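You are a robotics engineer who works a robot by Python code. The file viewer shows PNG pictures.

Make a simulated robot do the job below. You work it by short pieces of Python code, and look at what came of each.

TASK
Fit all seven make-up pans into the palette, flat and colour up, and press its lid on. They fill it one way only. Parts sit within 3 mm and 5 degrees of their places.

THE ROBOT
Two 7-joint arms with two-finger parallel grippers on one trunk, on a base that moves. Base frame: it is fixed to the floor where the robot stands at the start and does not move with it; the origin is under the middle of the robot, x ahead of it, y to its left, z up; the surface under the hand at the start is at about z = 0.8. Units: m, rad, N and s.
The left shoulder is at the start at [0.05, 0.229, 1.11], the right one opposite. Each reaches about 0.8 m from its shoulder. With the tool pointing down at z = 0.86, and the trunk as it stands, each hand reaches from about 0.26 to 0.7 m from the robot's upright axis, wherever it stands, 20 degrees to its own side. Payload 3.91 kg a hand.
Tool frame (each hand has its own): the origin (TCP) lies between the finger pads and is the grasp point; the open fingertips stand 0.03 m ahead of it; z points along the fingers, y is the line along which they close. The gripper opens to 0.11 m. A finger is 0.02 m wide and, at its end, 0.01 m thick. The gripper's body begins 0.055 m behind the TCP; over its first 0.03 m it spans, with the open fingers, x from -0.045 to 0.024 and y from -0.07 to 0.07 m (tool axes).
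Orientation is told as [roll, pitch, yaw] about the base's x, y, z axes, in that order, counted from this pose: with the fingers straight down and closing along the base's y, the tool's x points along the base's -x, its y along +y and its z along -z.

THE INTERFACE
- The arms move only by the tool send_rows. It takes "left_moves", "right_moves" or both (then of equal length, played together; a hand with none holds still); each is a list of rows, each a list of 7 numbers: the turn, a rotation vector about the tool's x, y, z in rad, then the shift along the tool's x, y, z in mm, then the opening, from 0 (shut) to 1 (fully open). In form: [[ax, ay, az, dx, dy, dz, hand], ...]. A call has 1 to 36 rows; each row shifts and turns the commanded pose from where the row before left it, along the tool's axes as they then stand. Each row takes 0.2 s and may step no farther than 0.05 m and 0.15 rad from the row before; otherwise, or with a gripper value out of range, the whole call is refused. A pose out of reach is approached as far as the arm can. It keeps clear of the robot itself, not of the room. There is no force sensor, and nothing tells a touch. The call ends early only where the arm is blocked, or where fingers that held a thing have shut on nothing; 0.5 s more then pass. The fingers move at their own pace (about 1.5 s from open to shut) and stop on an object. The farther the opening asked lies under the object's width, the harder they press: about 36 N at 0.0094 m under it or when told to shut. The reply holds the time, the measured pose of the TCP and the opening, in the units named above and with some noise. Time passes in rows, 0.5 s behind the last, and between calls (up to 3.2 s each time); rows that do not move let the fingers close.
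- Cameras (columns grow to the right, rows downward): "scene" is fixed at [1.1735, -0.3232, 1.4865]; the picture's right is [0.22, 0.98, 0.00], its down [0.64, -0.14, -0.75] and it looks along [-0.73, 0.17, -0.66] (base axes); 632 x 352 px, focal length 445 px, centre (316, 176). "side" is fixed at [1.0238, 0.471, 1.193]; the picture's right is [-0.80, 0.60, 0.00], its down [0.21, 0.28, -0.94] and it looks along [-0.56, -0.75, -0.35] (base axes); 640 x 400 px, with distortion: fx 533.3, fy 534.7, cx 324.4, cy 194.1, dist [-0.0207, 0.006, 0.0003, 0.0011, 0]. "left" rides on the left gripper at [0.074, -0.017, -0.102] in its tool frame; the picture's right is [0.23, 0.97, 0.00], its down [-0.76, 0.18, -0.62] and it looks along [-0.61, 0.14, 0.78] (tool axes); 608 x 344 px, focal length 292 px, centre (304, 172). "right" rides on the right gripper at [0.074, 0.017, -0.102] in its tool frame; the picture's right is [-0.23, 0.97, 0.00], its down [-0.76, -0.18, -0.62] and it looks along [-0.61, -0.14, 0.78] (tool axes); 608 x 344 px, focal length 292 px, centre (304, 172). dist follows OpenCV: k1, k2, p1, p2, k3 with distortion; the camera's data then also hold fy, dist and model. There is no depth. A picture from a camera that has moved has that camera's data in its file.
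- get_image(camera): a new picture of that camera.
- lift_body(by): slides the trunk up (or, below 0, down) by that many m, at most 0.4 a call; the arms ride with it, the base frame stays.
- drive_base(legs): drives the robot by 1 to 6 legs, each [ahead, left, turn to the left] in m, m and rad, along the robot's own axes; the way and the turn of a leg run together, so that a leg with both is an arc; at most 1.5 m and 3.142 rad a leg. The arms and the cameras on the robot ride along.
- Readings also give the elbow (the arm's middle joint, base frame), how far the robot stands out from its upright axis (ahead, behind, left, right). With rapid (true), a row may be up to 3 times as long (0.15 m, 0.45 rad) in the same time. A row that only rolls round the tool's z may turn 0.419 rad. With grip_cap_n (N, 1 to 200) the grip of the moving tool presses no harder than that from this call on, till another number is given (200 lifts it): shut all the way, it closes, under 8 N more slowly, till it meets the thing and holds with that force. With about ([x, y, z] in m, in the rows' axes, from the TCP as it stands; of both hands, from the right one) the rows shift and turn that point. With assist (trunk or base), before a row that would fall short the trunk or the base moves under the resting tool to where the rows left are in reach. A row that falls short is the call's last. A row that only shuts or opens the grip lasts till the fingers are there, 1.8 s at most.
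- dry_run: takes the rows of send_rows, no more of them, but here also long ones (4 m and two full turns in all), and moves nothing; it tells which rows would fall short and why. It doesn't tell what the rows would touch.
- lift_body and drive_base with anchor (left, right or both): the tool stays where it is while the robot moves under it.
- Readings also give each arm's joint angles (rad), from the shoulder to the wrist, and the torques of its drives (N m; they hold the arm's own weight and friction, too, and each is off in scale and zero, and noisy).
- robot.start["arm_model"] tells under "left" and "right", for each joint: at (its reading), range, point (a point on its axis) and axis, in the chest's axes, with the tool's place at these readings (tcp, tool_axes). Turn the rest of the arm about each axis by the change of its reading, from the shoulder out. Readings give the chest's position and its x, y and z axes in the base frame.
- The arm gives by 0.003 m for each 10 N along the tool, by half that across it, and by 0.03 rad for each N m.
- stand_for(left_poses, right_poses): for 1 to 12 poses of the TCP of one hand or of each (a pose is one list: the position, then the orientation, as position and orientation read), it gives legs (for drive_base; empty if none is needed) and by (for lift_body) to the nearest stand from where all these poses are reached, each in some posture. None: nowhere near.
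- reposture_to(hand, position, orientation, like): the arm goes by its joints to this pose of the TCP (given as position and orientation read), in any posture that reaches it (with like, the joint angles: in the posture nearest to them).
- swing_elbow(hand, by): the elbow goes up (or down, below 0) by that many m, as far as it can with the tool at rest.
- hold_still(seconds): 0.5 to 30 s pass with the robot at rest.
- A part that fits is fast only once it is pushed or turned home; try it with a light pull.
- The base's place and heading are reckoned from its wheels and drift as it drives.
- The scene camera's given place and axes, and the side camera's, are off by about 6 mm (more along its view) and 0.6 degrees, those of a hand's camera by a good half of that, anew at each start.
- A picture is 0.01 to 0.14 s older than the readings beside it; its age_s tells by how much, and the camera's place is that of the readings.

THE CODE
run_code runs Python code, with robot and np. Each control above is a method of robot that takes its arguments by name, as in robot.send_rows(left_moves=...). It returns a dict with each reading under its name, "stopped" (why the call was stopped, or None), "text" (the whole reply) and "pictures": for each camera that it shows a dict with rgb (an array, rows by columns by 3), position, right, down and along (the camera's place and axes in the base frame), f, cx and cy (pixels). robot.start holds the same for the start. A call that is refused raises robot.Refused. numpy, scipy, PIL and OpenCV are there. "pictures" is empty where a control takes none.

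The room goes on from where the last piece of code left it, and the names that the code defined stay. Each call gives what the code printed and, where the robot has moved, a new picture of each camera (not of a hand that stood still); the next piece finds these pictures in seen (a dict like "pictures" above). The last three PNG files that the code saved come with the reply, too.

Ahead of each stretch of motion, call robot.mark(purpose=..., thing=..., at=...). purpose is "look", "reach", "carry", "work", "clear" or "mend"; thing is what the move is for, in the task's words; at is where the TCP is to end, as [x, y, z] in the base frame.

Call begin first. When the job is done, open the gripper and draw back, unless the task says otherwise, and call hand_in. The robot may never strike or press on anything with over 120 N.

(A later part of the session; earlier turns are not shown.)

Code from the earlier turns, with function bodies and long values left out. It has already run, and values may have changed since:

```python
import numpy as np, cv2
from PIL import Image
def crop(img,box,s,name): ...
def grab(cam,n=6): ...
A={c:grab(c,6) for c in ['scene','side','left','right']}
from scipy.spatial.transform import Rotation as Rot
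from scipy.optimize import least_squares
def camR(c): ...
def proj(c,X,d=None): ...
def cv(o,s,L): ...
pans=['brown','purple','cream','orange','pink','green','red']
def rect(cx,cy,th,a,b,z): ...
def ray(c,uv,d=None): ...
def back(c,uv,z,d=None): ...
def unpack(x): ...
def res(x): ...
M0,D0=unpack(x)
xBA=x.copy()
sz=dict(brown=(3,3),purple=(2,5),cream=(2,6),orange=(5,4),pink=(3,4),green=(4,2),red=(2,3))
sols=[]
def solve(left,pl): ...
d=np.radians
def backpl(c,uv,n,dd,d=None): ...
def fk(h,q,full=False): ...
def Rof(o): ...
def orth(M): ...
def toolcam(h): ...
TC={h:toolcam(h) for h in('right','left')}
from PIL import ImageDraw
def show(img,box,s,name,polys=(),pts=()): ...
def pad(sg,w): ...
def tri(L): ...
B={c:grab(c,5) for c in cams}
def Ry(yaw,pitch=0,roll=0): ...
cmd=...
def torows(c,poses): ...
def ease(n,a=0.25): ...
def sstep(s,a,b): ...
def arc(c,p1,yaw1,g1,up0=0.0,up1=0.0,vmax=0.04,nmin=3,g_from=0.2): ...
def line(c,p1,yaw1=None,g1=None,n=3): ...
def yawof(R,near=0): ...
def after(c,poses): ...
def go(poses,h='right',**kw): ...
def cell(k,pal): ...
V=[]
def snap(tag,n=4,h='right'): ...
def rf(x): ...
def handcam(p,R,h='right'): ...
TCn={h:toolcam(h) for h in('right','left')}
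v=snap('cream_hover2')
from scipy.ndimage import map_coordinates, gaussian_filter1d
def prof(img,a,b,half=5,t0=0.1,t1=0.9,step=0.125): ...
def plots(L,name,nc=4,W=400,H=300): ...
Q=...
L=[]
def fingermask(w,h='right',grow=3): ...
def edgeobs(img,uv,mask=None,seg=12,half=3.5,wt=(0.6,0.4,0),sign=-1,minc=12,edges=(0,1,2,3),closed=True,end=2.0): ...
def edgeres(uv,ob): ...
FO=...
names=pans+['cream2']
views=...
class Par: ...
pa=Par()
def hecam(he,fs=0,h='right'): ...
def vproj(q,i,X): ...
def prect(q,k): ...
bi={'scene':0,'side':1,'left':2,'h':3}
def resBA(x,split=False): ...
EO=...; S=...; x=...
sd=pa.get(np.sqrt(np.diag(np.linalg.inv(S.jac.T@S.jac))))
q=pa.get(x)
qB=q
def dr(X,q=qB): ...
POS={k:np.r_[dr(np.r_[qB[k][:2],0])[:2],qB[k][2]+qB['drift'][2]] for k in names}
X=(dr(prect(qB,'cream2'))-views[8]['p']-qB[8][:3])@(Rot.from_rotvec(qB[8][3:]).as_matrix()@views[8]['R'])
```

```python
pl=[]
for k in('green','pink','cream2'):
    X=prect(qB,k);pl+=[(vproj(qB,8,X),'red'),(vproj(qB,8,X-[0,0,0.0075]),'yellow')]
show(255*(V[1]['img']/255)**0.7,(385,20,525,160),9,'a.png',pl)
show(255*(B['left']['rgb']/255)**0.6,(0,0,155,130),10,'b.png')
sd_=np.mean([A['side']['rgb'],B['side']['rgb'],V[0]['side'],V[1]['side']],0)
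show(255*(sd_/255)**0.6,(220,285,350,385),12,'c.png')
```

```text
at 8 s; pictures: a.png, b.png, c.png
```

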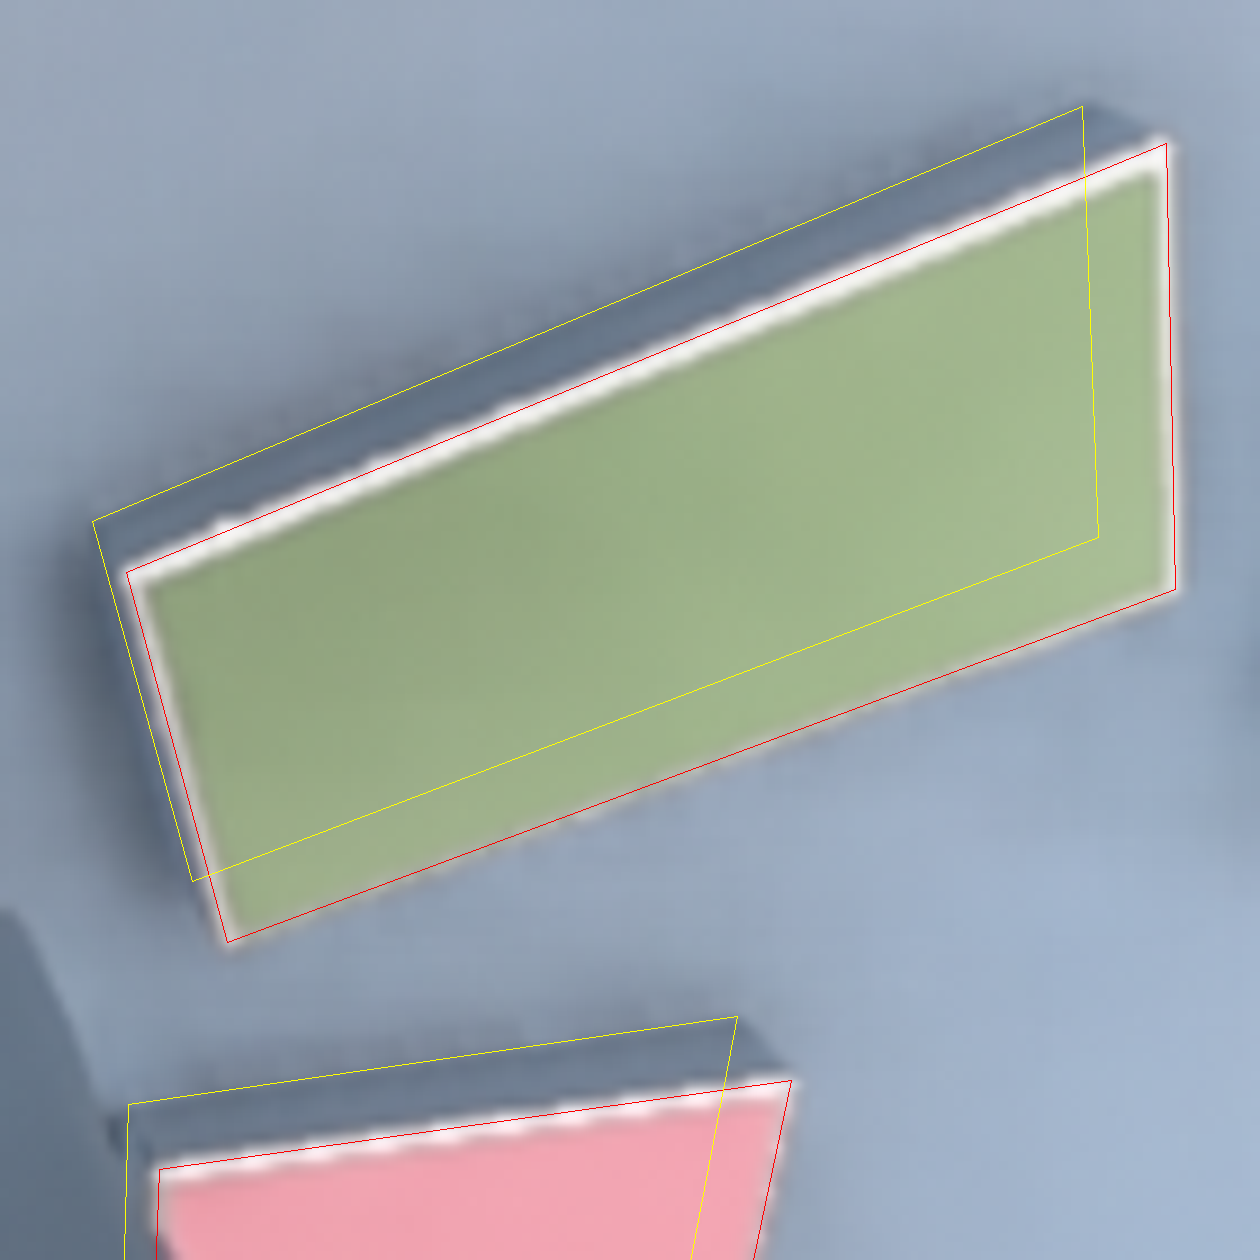

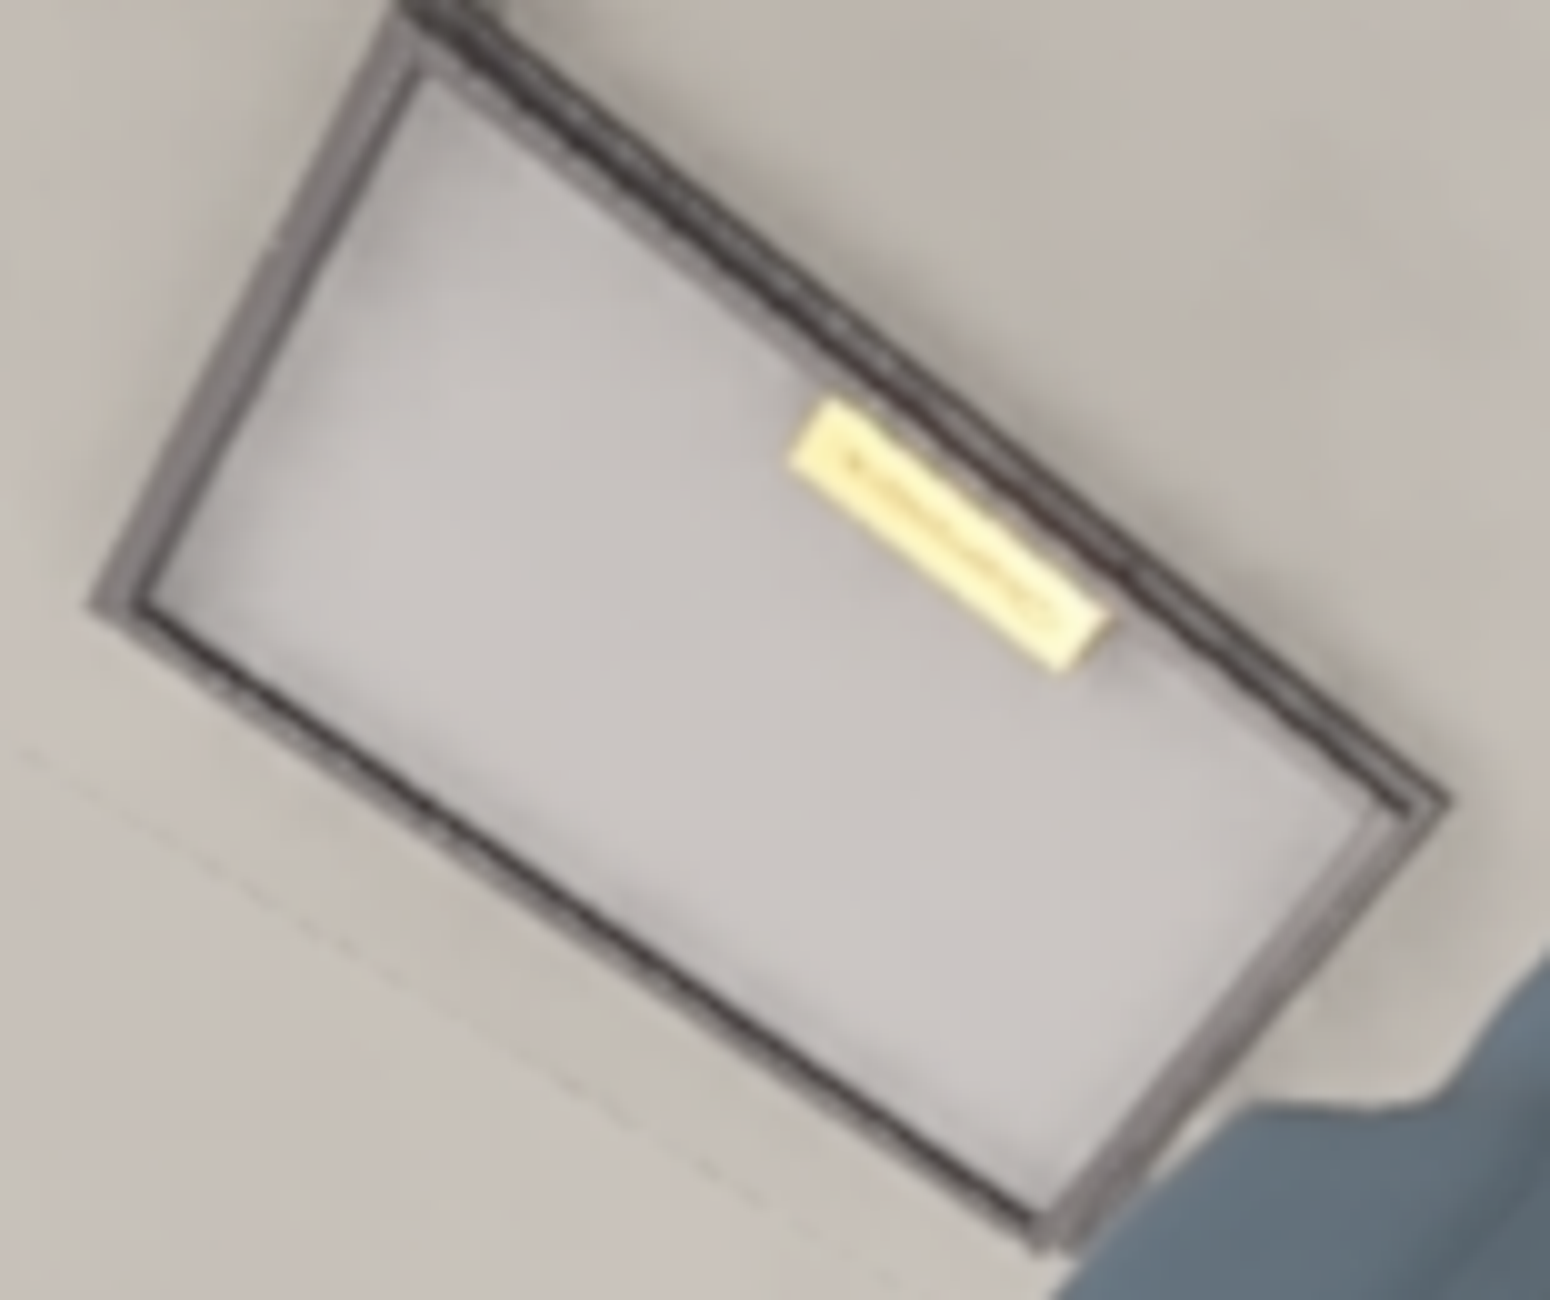

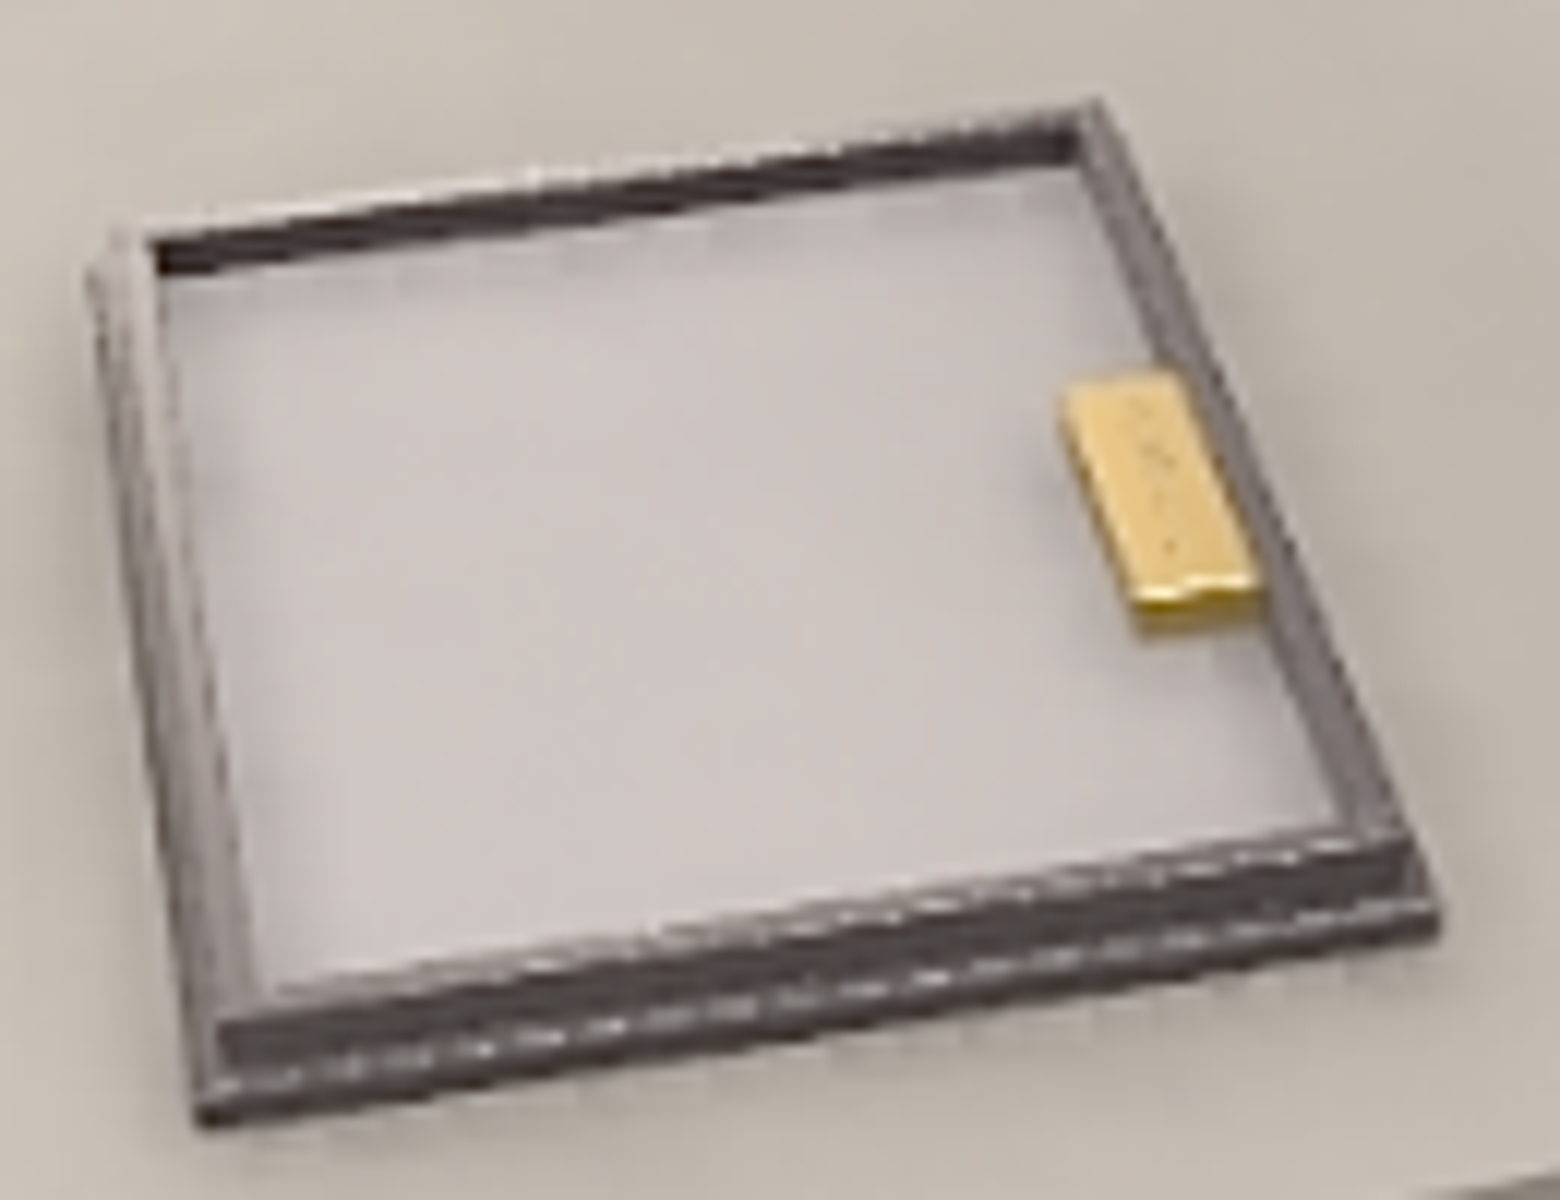

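```python
ZG=0.837
T=line(cmd['right'],[POS['cream'][0],POS['cream'][1],ZG],POS['cream'][2]-np.pi/2-0.003,None,3)
T+=[(T[-1][0],T[-1][1],T[-1][2]),(T[-1][0],T[-1][1],0.0)]
r=go(T,grip_cap_n=9)
v=snap('cream_grip')
def fitpan(img,k,w,init,cam=None,size=None,free=(0,1,2,5),half=(4,2),mask=None,wt=(0.6,0.4,0),minc=10,b=0.6):
    """pose of a pan's top in the tool frame: x,y,z,rx,ry,rz ; size=(along tool x, along tool y)"""
    x=np.array(init,float);m=fingermask(w) if mask is None else mask;free=list(free)
    def P_(x): return Rot.from_rotvec(x[3:]).apply(rect(0,0,0,size[0],size[1],0))+x[:3]
    for hf in half:
        ob=edgeobs(img,proj(TC['right'],P_(x)),m,half=hf,wt=wt,minc=minc,seg=8)
        def rr(y):
            z=x.copy();z[free]=y;return (edgeres(proj(TC['right'],P_(z)),ob)-b)/0.25
        S=least_squares(rr,x[free],x_scale=0.001,loss='soft_l1');x[free]=S.x
    print(k,'in tool',(x*1000).round(2),'n',np.bincount([o[0] for o in ob],minlength=4),'rms',np.sqrt(np.mean(S.fun**2)).round(2))
    return x,proj(TC['right'],P_(x))
U=0.01298;GAP=0.0016
S_=lambda a,b:(a*U-GAP,b*U-GAP)
xh,uv=fitpan(v['img'],'cream',r['right_gripper_width'],[0,0,0.0265,0,0,0],size=S_(6,2))
show(v['img'],(220,0,420,200),6,'a.png',[(uv,'red')])
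```

```text
t 10.4 stopped None rows 5 
 cmd [ 0.5   -0.284  0.837] -102.6 g mm 0.0 
 err mm [-0.3 -1.3 -0.6] rot mrad [ 4.1  0.1 -1.2] width 0.0249 
 q [0.386, 1.885, -0.909, 2.021, -1.501, 0.997, -0.902] tau [4.4, 10.55, 5.47, -0.83, -0.07, 0.05, 0.03] chest [0.1204, 0.1343, 1.1099]
cream in tool [-0.35  0.22 26.34  0.    0.   -5.14] n [ 4  6  7 10] rms 0.79
at 10 s; pictures: scene, right, side, a.png
```

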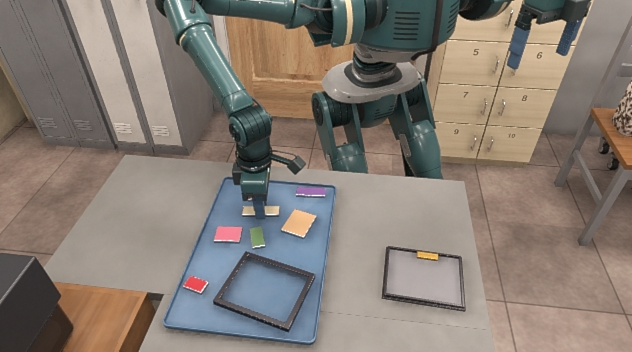

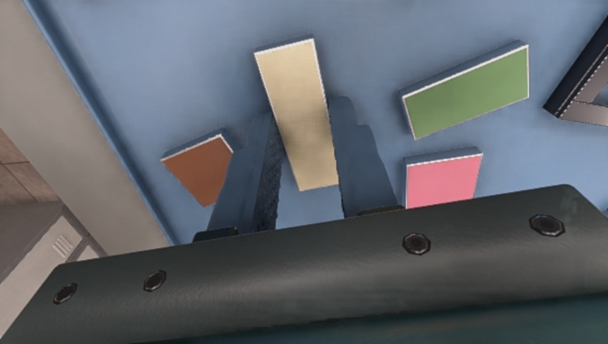

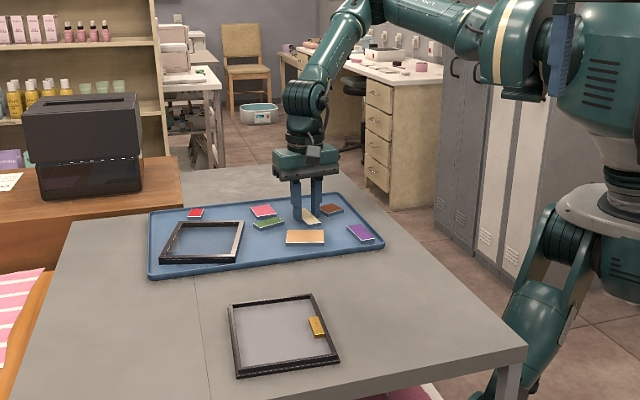

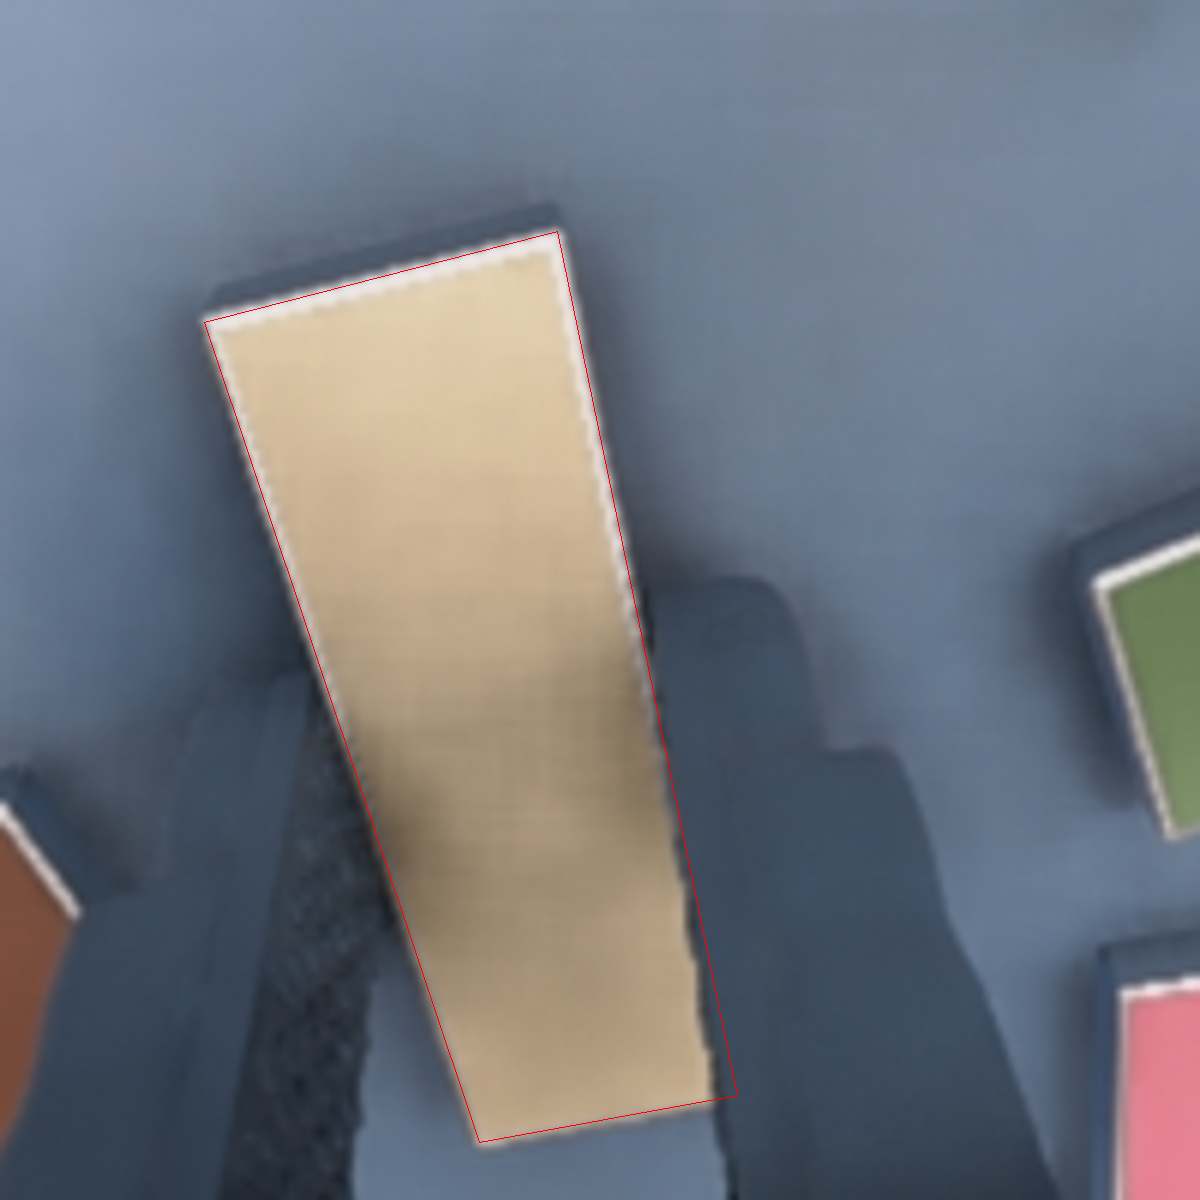

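```python
PAL=np.array([0.7310,-0.0145,d(-23.6)])
tg=cell('cream',PAL)
robot.mark(purpose="carry",thing="cream make-up pan",at=[float(tg[0]),float(tg[1]),0.842])
T=arc(cmd['right'],[*tg,0.851],PAL[2]-np.pi,0.0,0.05,0.035)
print([round(t[0][2],3) for t in T])
r=go(T)
v=snap('cream_over')
xh,uv=fitpan(v['img'],'cream',r['right_gripper_width'],xh,size=S_(6,2),half=(2,1.5))
show(v['img'],(0,0,460,260),4,'a.png',[(uv,'red')])
show(v['side'],(215,250,355,385),8,'b.png')
```

```text
[np.float64(0.838), np.float64(0.841), np.float64(0.847), np.float64(0.853), np.float64(0.859), np.float64(0.865), np.float64(0.869), np.float64(0.873), np.float64(0.875), np.float64(0.877), np.float64(0.877), np.float64(0.877), np.float64(0.876), np.float64(0.873), np.float64(0.87), np.float64(0.867), np.float64(0.862), np.float64(0.858), np.float64(0.854), np.float64(0.852), np.float64(0.851)]
t 14.9 stopped None rows 21 
 cmd [ 0.6983 -0.0569  0.851 ] -203.6 g mm 0.0 
 err mm [ 1.4  0.9 -0.6] rot mrad [-3.6 -0.6 -1.7] width 0.0249 
 q [0.956, 0.735, -0.808, 1.436, -2.068, 1.799, 1.098] tau [13.37, 3.26, 5.75, 2.37, -0.09, -0.03, -0.04] chest [0.1204, 0.1342, 1.1102]
cream in tool [-0.44 -0.05 26.7   0.    0.    1.1 ] n [ 4  6  7 10] rms 0.32
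at 15 s; pictures: scene, right, side, a.png, b.png
```

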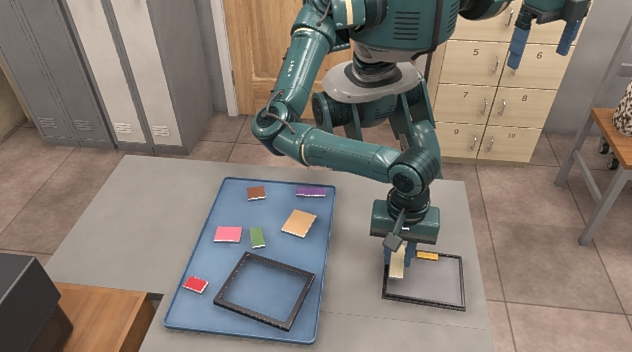

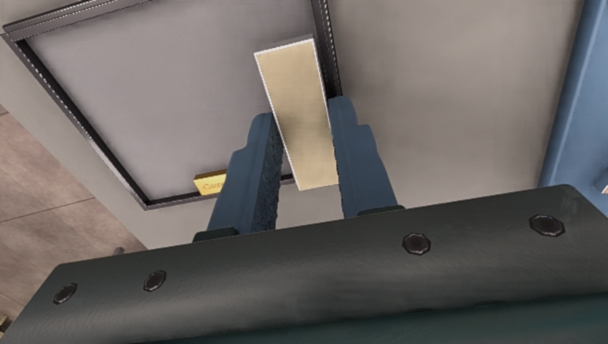

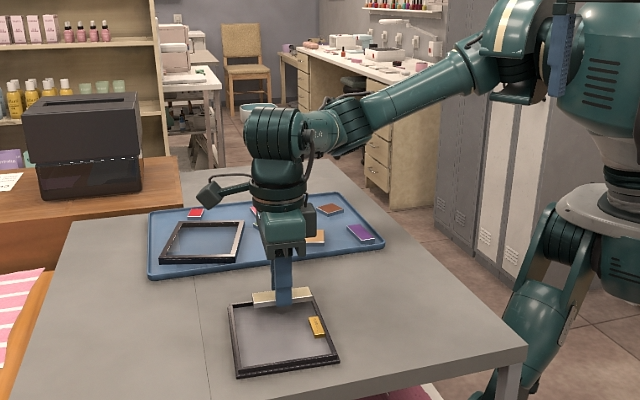

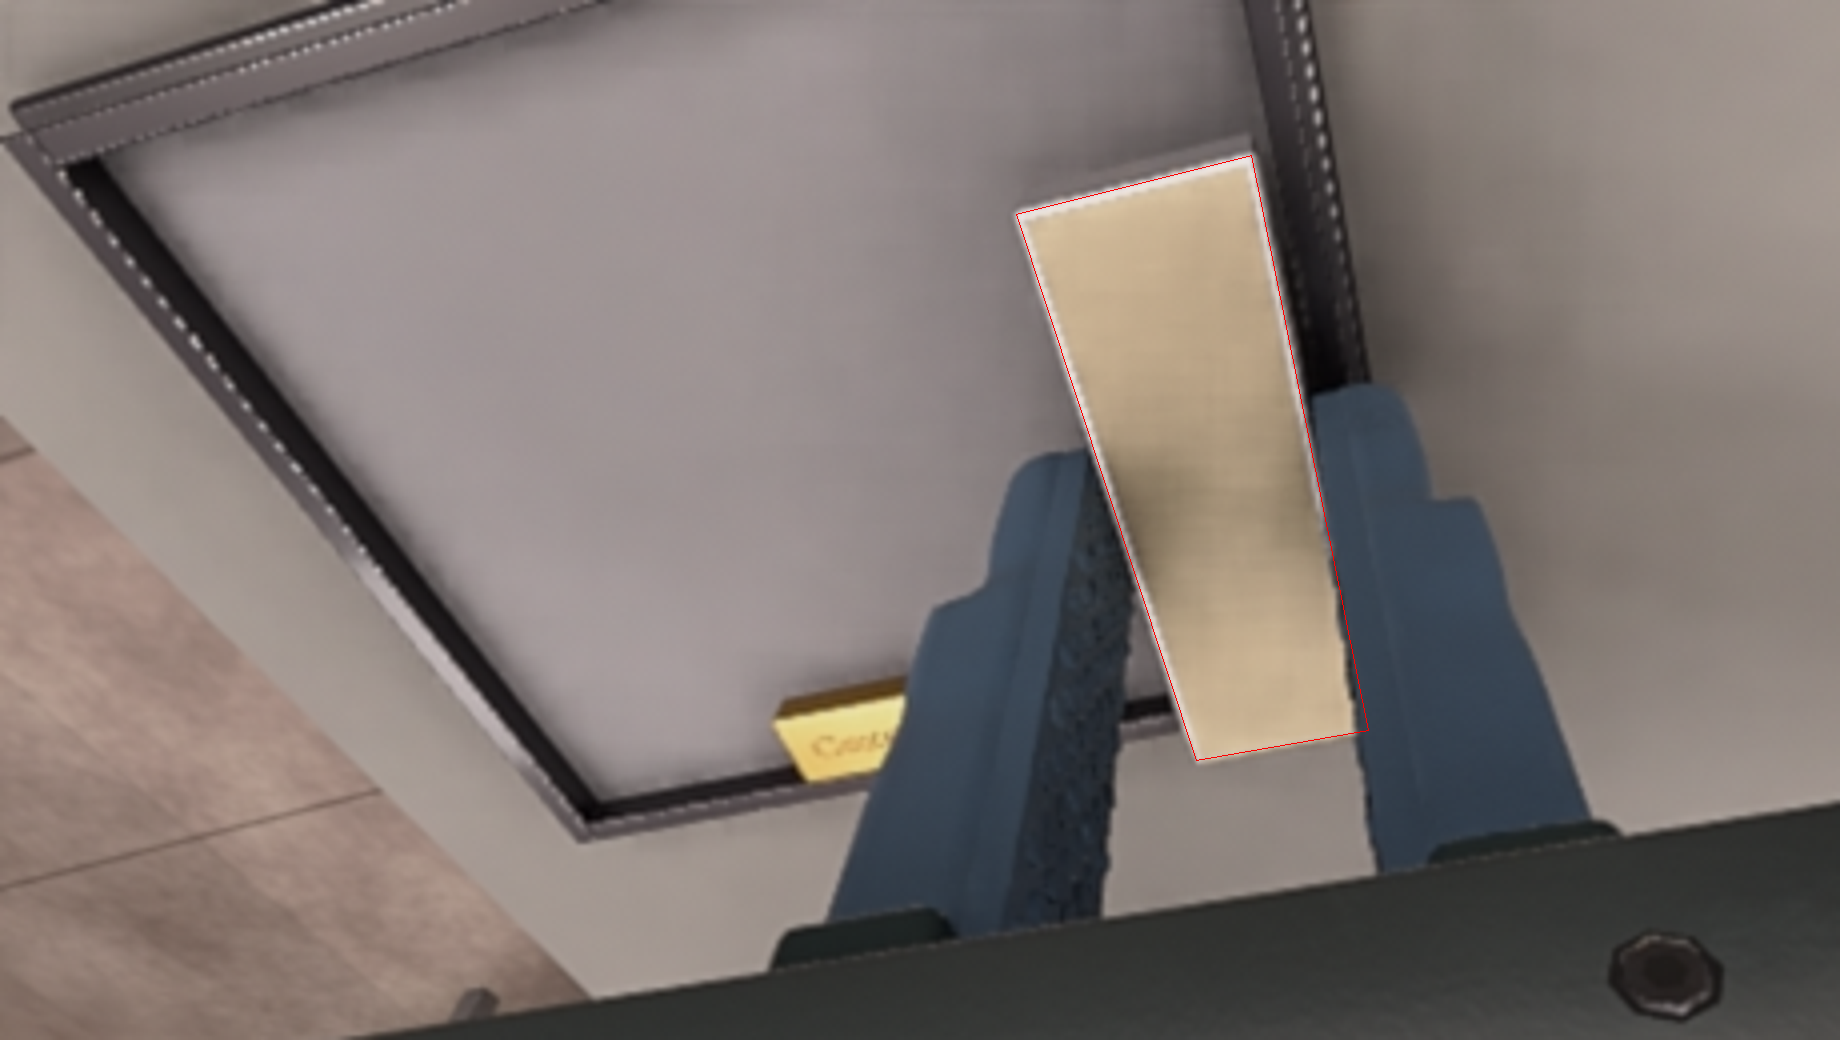

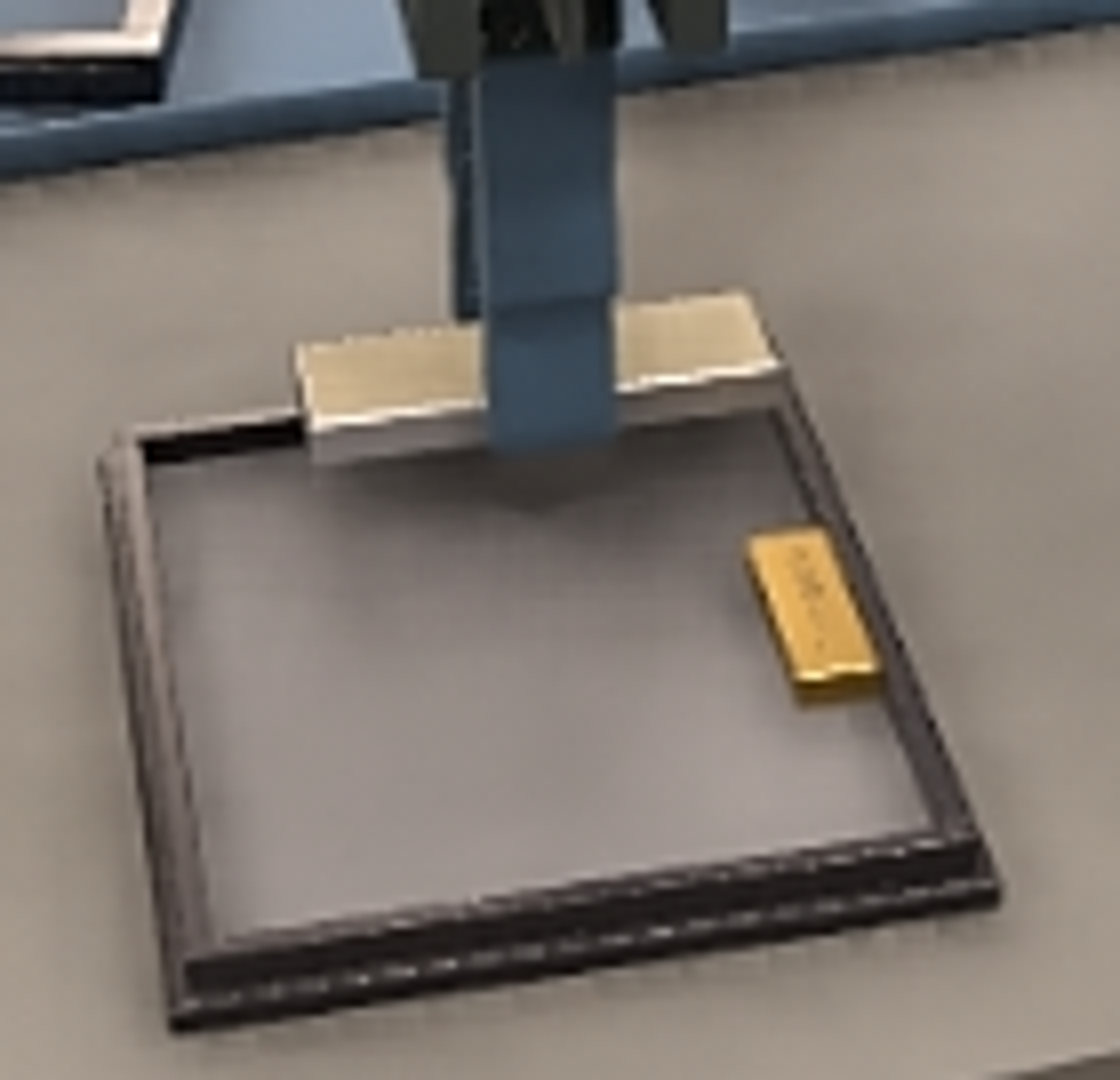

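```python
def palrects(D):
    a,b,t,l,hf,ht=D  # inner size, wall, ledge, depth, total height ; z=0 at the wall top
    return dict(fl=rect(0,0,0,a,b,-hf),it=rect(0,0,0,a,b,0),ot=rect(0,0,0,a+2*t,b+2*t,0),lt=rect(0,0,0,a+2*t+2*l,b+2*t+2*l,-hf),lb=rect(0,0,0,a+2*t+2*l,b+2*t+2*l,-ht))
def outness(uvA,uvB,j):
    return edgeres(uvA,[(j,(uvB[j]+uvB[(j+1)%4])/2,0)])[0]
def palobs(img,pf,D,mask,half,inner=True,seg=12):
    Rr={k:pf(X) for k,X in palrects(D).items()};out=[];W=(.3,.5,.2)
    for j in range(4):
        vis=outness(Rr['fl'],Rr['it'],j)
        if inner:
            k='fl' if vis>0 else 'it'
            out.append((k,edgeobs(img,Rr[k],mask,half=half,wt=W,sign=-1,minc=8,edges=(j,),seg=seg,end=4),1))
        if vis>3: out.append(('it',edgeobs(img,Rr['it'],mask,half=min(half,2),wt=W,sign=1,minc=8,edges=(j,),seg=seg,end=4),-1))
        k=max(('ot','lt','lb'),key=lambda k:outness(Rr['ot'],Rr[k],j))
        out.append((k,edgeobs(img,Rr[k],mask,half=half,wt=W,sign=1,minc=8,edges=(j,),seg=seg,end=4),-1))
    return [o for o in out if o[1]]
def palres(pf,D,OB,b):
    Rr={k:pf(X) for k,X in palrects(D).items()}
    return [edgeres(Rr[k],ob)-s*b for k,ob,s in OB]
def place(X,P_): return Rot.from_rotvec([0,0,P_[2]]).apply(X)+[P_[0],P_[1],P_[3]]
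def boxmask(m,uv,grow=3):
    k=np.zeros_like(m);cv2.fillConvexPoly(k,cv2.convexHull(np.round(np.array(uv)-0.5).astype(np.int32)),1)
    return m|cv2.dilate(k,np.ones((2*grow+1,2*grow+1),np.uint8))
GOLD=rect(-0.0455,0.0065,0,0.013,0.039,0);GOLDB=np.r_[GOLD,GOLD-[0,0,0.007]]
def heldbox(x,size):
    X=rect(0,0,0,*size,0);X=np.r_[X,X+[0,0,0.008]];return Rot.from_rotvec(x[3:]).apply(X)+x[:3]
pp=Par();pp.add('D',[0.1045,0.1305,0.004,0.003,0.0065,0.0105],0.003);pp.add('P',[0.7315,-0.0140,d(-23.6),0.8108],[.005,.005,.03,.003])
pp.add('h',np.zeros(6),[.0005]*3+[.0015]*3);pp.add('bh',0.2,0.2);pp.add('bo',[0.1]*4,0.15)
for k in('scene','side','Bl','Br'): pp.add(k,np.zeros(3),0.003)
Rv=Rof(v['read']['right_orientation']);pv=v['cmd']['p']+[0.0005,0.0003,-0.0002]
sc_=np.mean([A['scene']['rgb'],B['scene']['rgb'],V[0]['scene'],V[1]['scene']],0)
def pfs(q):
    return dict(h=lambda X:proj(TC['right'],(place(X,q['P'])-pv-q['h'][:3])@(Rot.from_rotvec(q['h'][3:]).as_matrix()@Rv)),
      scene=lambda X:proj(A['scene'],place(X,q['P'])+q['scene'],qB['scene']),side=lambda X:proj(A['side'],place(X,q['P'])+q['side'],qB['side']),
      Bl=lambda X:proj(B['left'],place(X,q['P'])+q['Bl'],qB['left']),Br=lambda X:vproj(qB,6,place(X,q['P'])+q['Br']))
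ims=dict(h=v['img'],scene=sc_,side=sd_,Bl=B['left']['rgb'],Br=B['right']['rgb'])
x=np.array(pp.x)
for k in('scene','side','Br'): x[pp.i[k]]=[0.0012,0.0007,0]
def rP(x,split=False):
    q=pp.get(x);F=pfs(q);r={}
    for n,k in enumerate(ims): r[k]=[e/(0.25 if k=='h' else 0.3) for e in palres(F[k],q['D'],PO[k],q['bh'][0] if k=='h' else q['bo'][n-1])]
    return r if split else np.concatenate(sum(r.values(),[])+[(x-pp.x)/pp.sig])
for half in(3.5,2,1.5):
    q=pp.get(x);F=pfs(q);PO={}
    for k in ims:
        m=boxmask(np.zeros(ims[k].shape[:2],np.uint8),F[k](GOLDB),2)
        if k=='h': m=boxmask(m|fingermask(0.0249),proj(TC['right'],heldbox(xh,S_(6,2))))
        PO[k]=palobs(ims[k],F[k],q['D'],m,half if k=='h' else min(half,2))
    S=least_squares(rP,x,x_scale=pp.sig,loss='soft_l1');x=S.x
sd=pp.get(np.sqrt(np.diag(np.linalg.inv(S.jac.T@S.jac))));q=pp.get(x);F=pfs(q)
for k in q: print(k,(q[k]*1000).round(2),'+-',(sd[k]*1000).round(2))
for k,L in rP(x,True).items(): print(k,[(o[0],o[1][0][0],len(e),round(float(e.mean()),1)) for o,e in zip(PO[k],L)])
qP=q
show(255*(v['img']/255)**0.7,(0,0,360,215),5,'a.png',[(F['h'](X),c) for X,c in zip(list(palrects(q['D']).values())+[GOLD],['cyan','red','lime','yellow','blue','red'])],[([o[1] for o in ob],'white') for _,ob,_ in PO['h']])
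```

```text
D [104.17 130.33   3.96   3.01   5.36  10.11] +- [0.33 0.4  0.06 0.12 0.19 0.22]
P [ 729.86  -14.5  -409.6   810.01] +- [0.53 0.53 1.19 0.7 ]
h [ 0.15  0.01  0.02 -0.45 -0.88  1.06] +- [0.51 0.48 0.48 1.5  1.23 1.36]
bh [96.28] +- [126.86]
bo [ 88.31  29.91 231.02 185.55] +- [67.83 76.55 66.31 63.24]
scene [1.74 0.15 2.08] +- [1.42 0.94 1.85]
side [ 0.54 -0.55 -0.89] +- [0.98 1.73 0.94]
Bl [ 1.89 -0.12 -1.2 ] +- [1.08 1.05 1.03]
Br [1.13 0.8  0.39] +- [1.07 0.53 0.84]
h [('fl', 0, 3, 0.1), ('it', 0, 4, -0.2), ('ot', 0, 5, -0.1), ('fl', 1, 16, -0.0), ('it', 1, 17, 0.1), ('ot', 1, 12, 0.1), ('it', 2, 8, -0.0), ('lt', 2, 5, -0.1), ('it', 3, 3, 0.0), ('lt', 3, 6, 0.1)]
scene [('fl', 0, 2, 0.6), ('ot', 0, 2, 0.2), ('fl', 1, 3, -0.5), ('lt', 1, 4, 0.4), ('it', 2, 2, 0.6), ('lb', 2, 6, 0.0), ('it', 3, 3, 0.2), ('lb', 3, 4, -0.1)]
side [('fl', 0, 2, 0.8), ('lt', 0, 5, -0.2), ('it', 1, 7, 0.1), ('lb', 1, 8, -0.2), ('it', 2, 5, -1.1), ('lb', 2, 5, 0.9), ('fl', 3, 6, 0.1), ('it', 3, 6, 0.9), ('ot', 3, 5, -4.2)]
Bl [('it', 0, 3, 0.1), ('lb', 0, 9, 0.2), ('it', 1, 4, -0.7), ('lb', 1, 4, 0.2), ('fl', 2, 8, 0.2), ('ot', 2, 9, 0.1), ('fl', 3, 4, 0.4), ('lt', 3, 4, -1.0)]
Br [('it', 0, 2, -0.5), ('lb', 0, 7, 0.1), ('fl', 1, 5, 0.2), ('ot', 1, 3, -0.2), ('fl', 2, 6, -0.1), ('ot', 2, 6, -0.0), ('it', 3, 5, 0.2), ('lb', 3, 5, -0.1)]
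at 15 s; pictures: a.png
```

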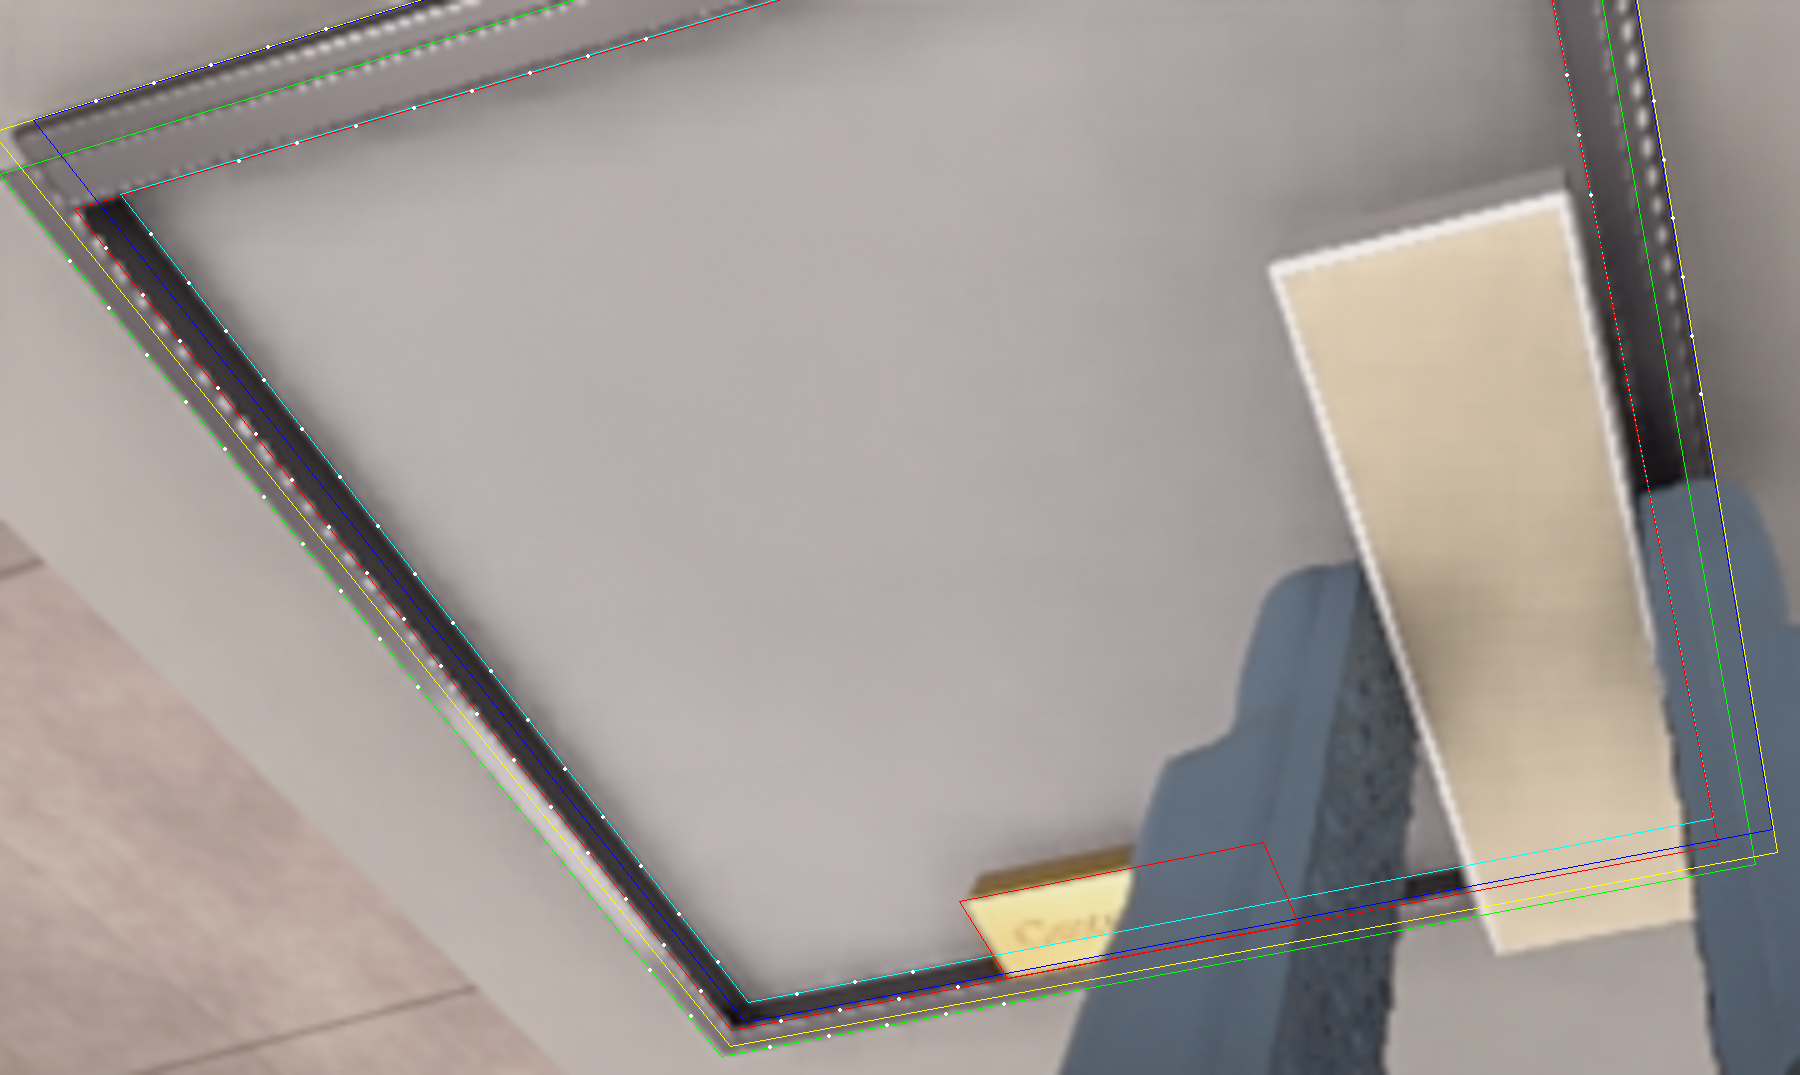

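```python
DP=qP['D'].copy();PALW=qP['P'].copy()
placed={}
def cellc(k):
    i,j,a,b=sols[0][k];return np.array([(i+a/2-4)*0.013,(j+b/2-5)*0.013])
def fitpal(v,held=None,halfs=(5,2.5,1.5),P0=None,verbose=True,h='right',inner=True):
    """palette pose in the world, taking the hand to be at its commanded place and read orientation"""
    p=v['cmd']['p'];R=Rof(v['read'][h+'_orientation']);P0=PALW if P0 is None else P0
    x=np.r_[P0[0],P0[1],P0[3],0,0,P0[2]]
    def Rp(x): return Rot.from_rotvec([x[3],x[4],0]).as_matrix()@Rot.from_rotvec([0,0,x[5]]).as_matrix()
    pf=lambda x:(lambda X:proj(TC[h],(X@Rp(x).T+x[:3]-p)@R))
    for half in halfs:
        F=pf(x);m=boxmask(fingermask(v['read'][h+'_gripper_width'],h),F(GOLDB),2)
        if held is not None: m=boxmask(m,proj(TC[h],held))
        m2=m
        for k in placed:
            i,j,a,b=sols[0][k];X=rect(*cellc(k),0,a*.013+.003,b*.013+.003,0.002);m2=boxmask(m2,F(np.r_[X,X-[0,0,0.008]]),1)
        OB=[o for o in palobs(v['img'],F,DP,m,half,seg=8) if o[0] in('lt','lb')]+[o for o in palobs(v['img'],F,DP,m,min(half,3),seg=8) if o[0]=='ot']+[o for o in palobs(v['img'],F,DP,m2,half,seg=8) if o[0] in('fl','it') and inner]
        rr=lambda x:np.concatenate([e/0.25 for e in palres(pf(x),DP,OB,0.1)]+[x[3:5]/0.0015,[(x[2]-P0[3])/0.0007]])
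        S=least_squares(rr,x,x_scale=0.001,loss='cauchy' if half<3 else 'soft_l1');x=S.x
    if verbose: print('palette',(x*1000).round(2),'+-',(np.sqrt(np.diag(np.linalg.pinv(S.jac.T@S.jac)))*1000).round(2),[(o[0],o[1][0][0],len(e),round(float(np.median(e)),1)) for o,e in zip(OB,palres(pf(x),DP,OB,0.1))])
    return dict(x=x,F=pf(x),OB=OB,tool2pal=lambda X:(X@R.T+p-x[:3])@Rp(x),R=Rp(x),mask=m)
def where(k,fp,xh,size):
    X=fp['tool2pal'](heldbox(xh,size)[:4]);e=X[3]-X[0];yaw=(np.arctan2(e[1],e[0])+np.pi/4)%(np.pi/2)-np.pi/4
    off=X.mean(0)[:2]-cellc(k);tip=fp['tool2pal'](np.array([[0,0,0.03]]))[0,2]
    print(k,'off cell mm',(off*1000).round(2),'yaw mrad',round(yaw*1000,1),'top z',(X[:,2]*1000).round(1),'tips above rim',round(tip*1000,2))
    return off,yaw,tip
def aim(fp,off,yaw,want,z,wyaw=0):
    dp=fp['R']@np.r_[np.array(want)/1000-off,0];p=cmd['right']['p']+dp;p[2]=z
    return p,cmd['right']['yaw']-yaw+wyaw
def overlay(v,fp,uv=None,box=(0,0,608,260),s=3,name='a.png',extra=()):
    Rr=palrects(DP)
    show(255*(v['img']/255)**0.8,box,s,name,[(fp['F'](Rr['it']),'red'),(fp['F'](Rr['ot']),'lime'),(fp['F'](Rr['lt']),'yellow'),(fp['F'](GOLD),'red')]+([(uv,'blue')] if uv is not None else [])+list(extra),[([o[1] for o in ob],'white') for _,ob,_ in fp['OB']])
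size=S_(6,2)
fp=fitpal(v,heldbox(xh,size));off,yaw,tip=where('cream',fp,xh,size)
p,y=aim(fp,off,yaw,(0.6,0.6),0.8408)
r=go(line(cmd['right'],p,y,None,4))
v=snap('cream_in')
xh,uv=fitpan(v['img'],'cream',r['right_gripper_width'],xh,size=size,half=(2,1.5))
fp=fitpal(v,heldbox(xh,size));off,yaw,tip=where('cream',fp,xh,size)
overlay(v,fp,uv,(0,0,420,240),4)
```

```text
palette [ 7.2920e+02 -1.4820e+01  8.1017e+02  4.5000e-01  7.4000e-01 -4.1082e+02] +- [0.04 0.04 0.1  1.51 0.89 0.86] [('lt', 2, 8, -0.0), ('lt', 3, 10, 0.0), ('ot', 0, 7, -0.0), ('ot', 1, 19, 0.0), ('fl', 0, 5, 0.0), ('it', 0, 6, -0.1), ('fl', 1, 25, -0.0), ('it', 1, 25, -0.0), ('it', 2, 12, 0.0), ('it', 3, 4, -0.0)]
cream off cell mm [1.06 0.99] yaw mrad -3.9 top z [14.  14.1 14.3 14.2] tips above rim 10.83
t 15.9 stopped None rows 4 
 cmd [ 0.6977 -0.0571  0.8408] -203.38 g mm 0.0 
 err mm [1.1 0.2 0. ] rot mrad [-3.5 -0.6 -5.6] width 0.0249 
 q [0.941, 0.735, -0.815, 1.429, -2.075, 1.777, 1.094] tau [13.68, 2.88, 5.68, 2.48, -0.08, 0.07, 0.0] chest [0.1204, 0.1342, 1.1102]
cream in tool [-3.20e-01  1.00e-02  2.63e+01  0.00e+00  0.00e+00  7.30e-01] n [ 4  6  7 10] rms 0.32
palette [ 7.2910e+02 -1.4850e+01  8.0999e+02  1.2000e+00  2.4000e-01 -4.1086e+02] +- [0.03 0.04 0.12 2.07 0.85 0.79] [('lt', 2, 8, -0.1), ('lt', 3, 10, 0.0), ('ot', 0, 7, -0.0), ('ot', 1, 15, 0.0), ('fl', 0, 5, 0.0), ('it', 0, 7, -0.0), ('fl', 1, 26, -0.1), ('it', 1, 25, 0.0), ('it', 2, 10, 0.1), ('it', 3, 2, 0.1)]
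cream off cell mm [0.82 0.62] yaw mrad -3.5 top z [4.4 4.5 4.7 4.6] tips above rim 0.86
at 16 s; pictures: scene, right, side, a.png
```

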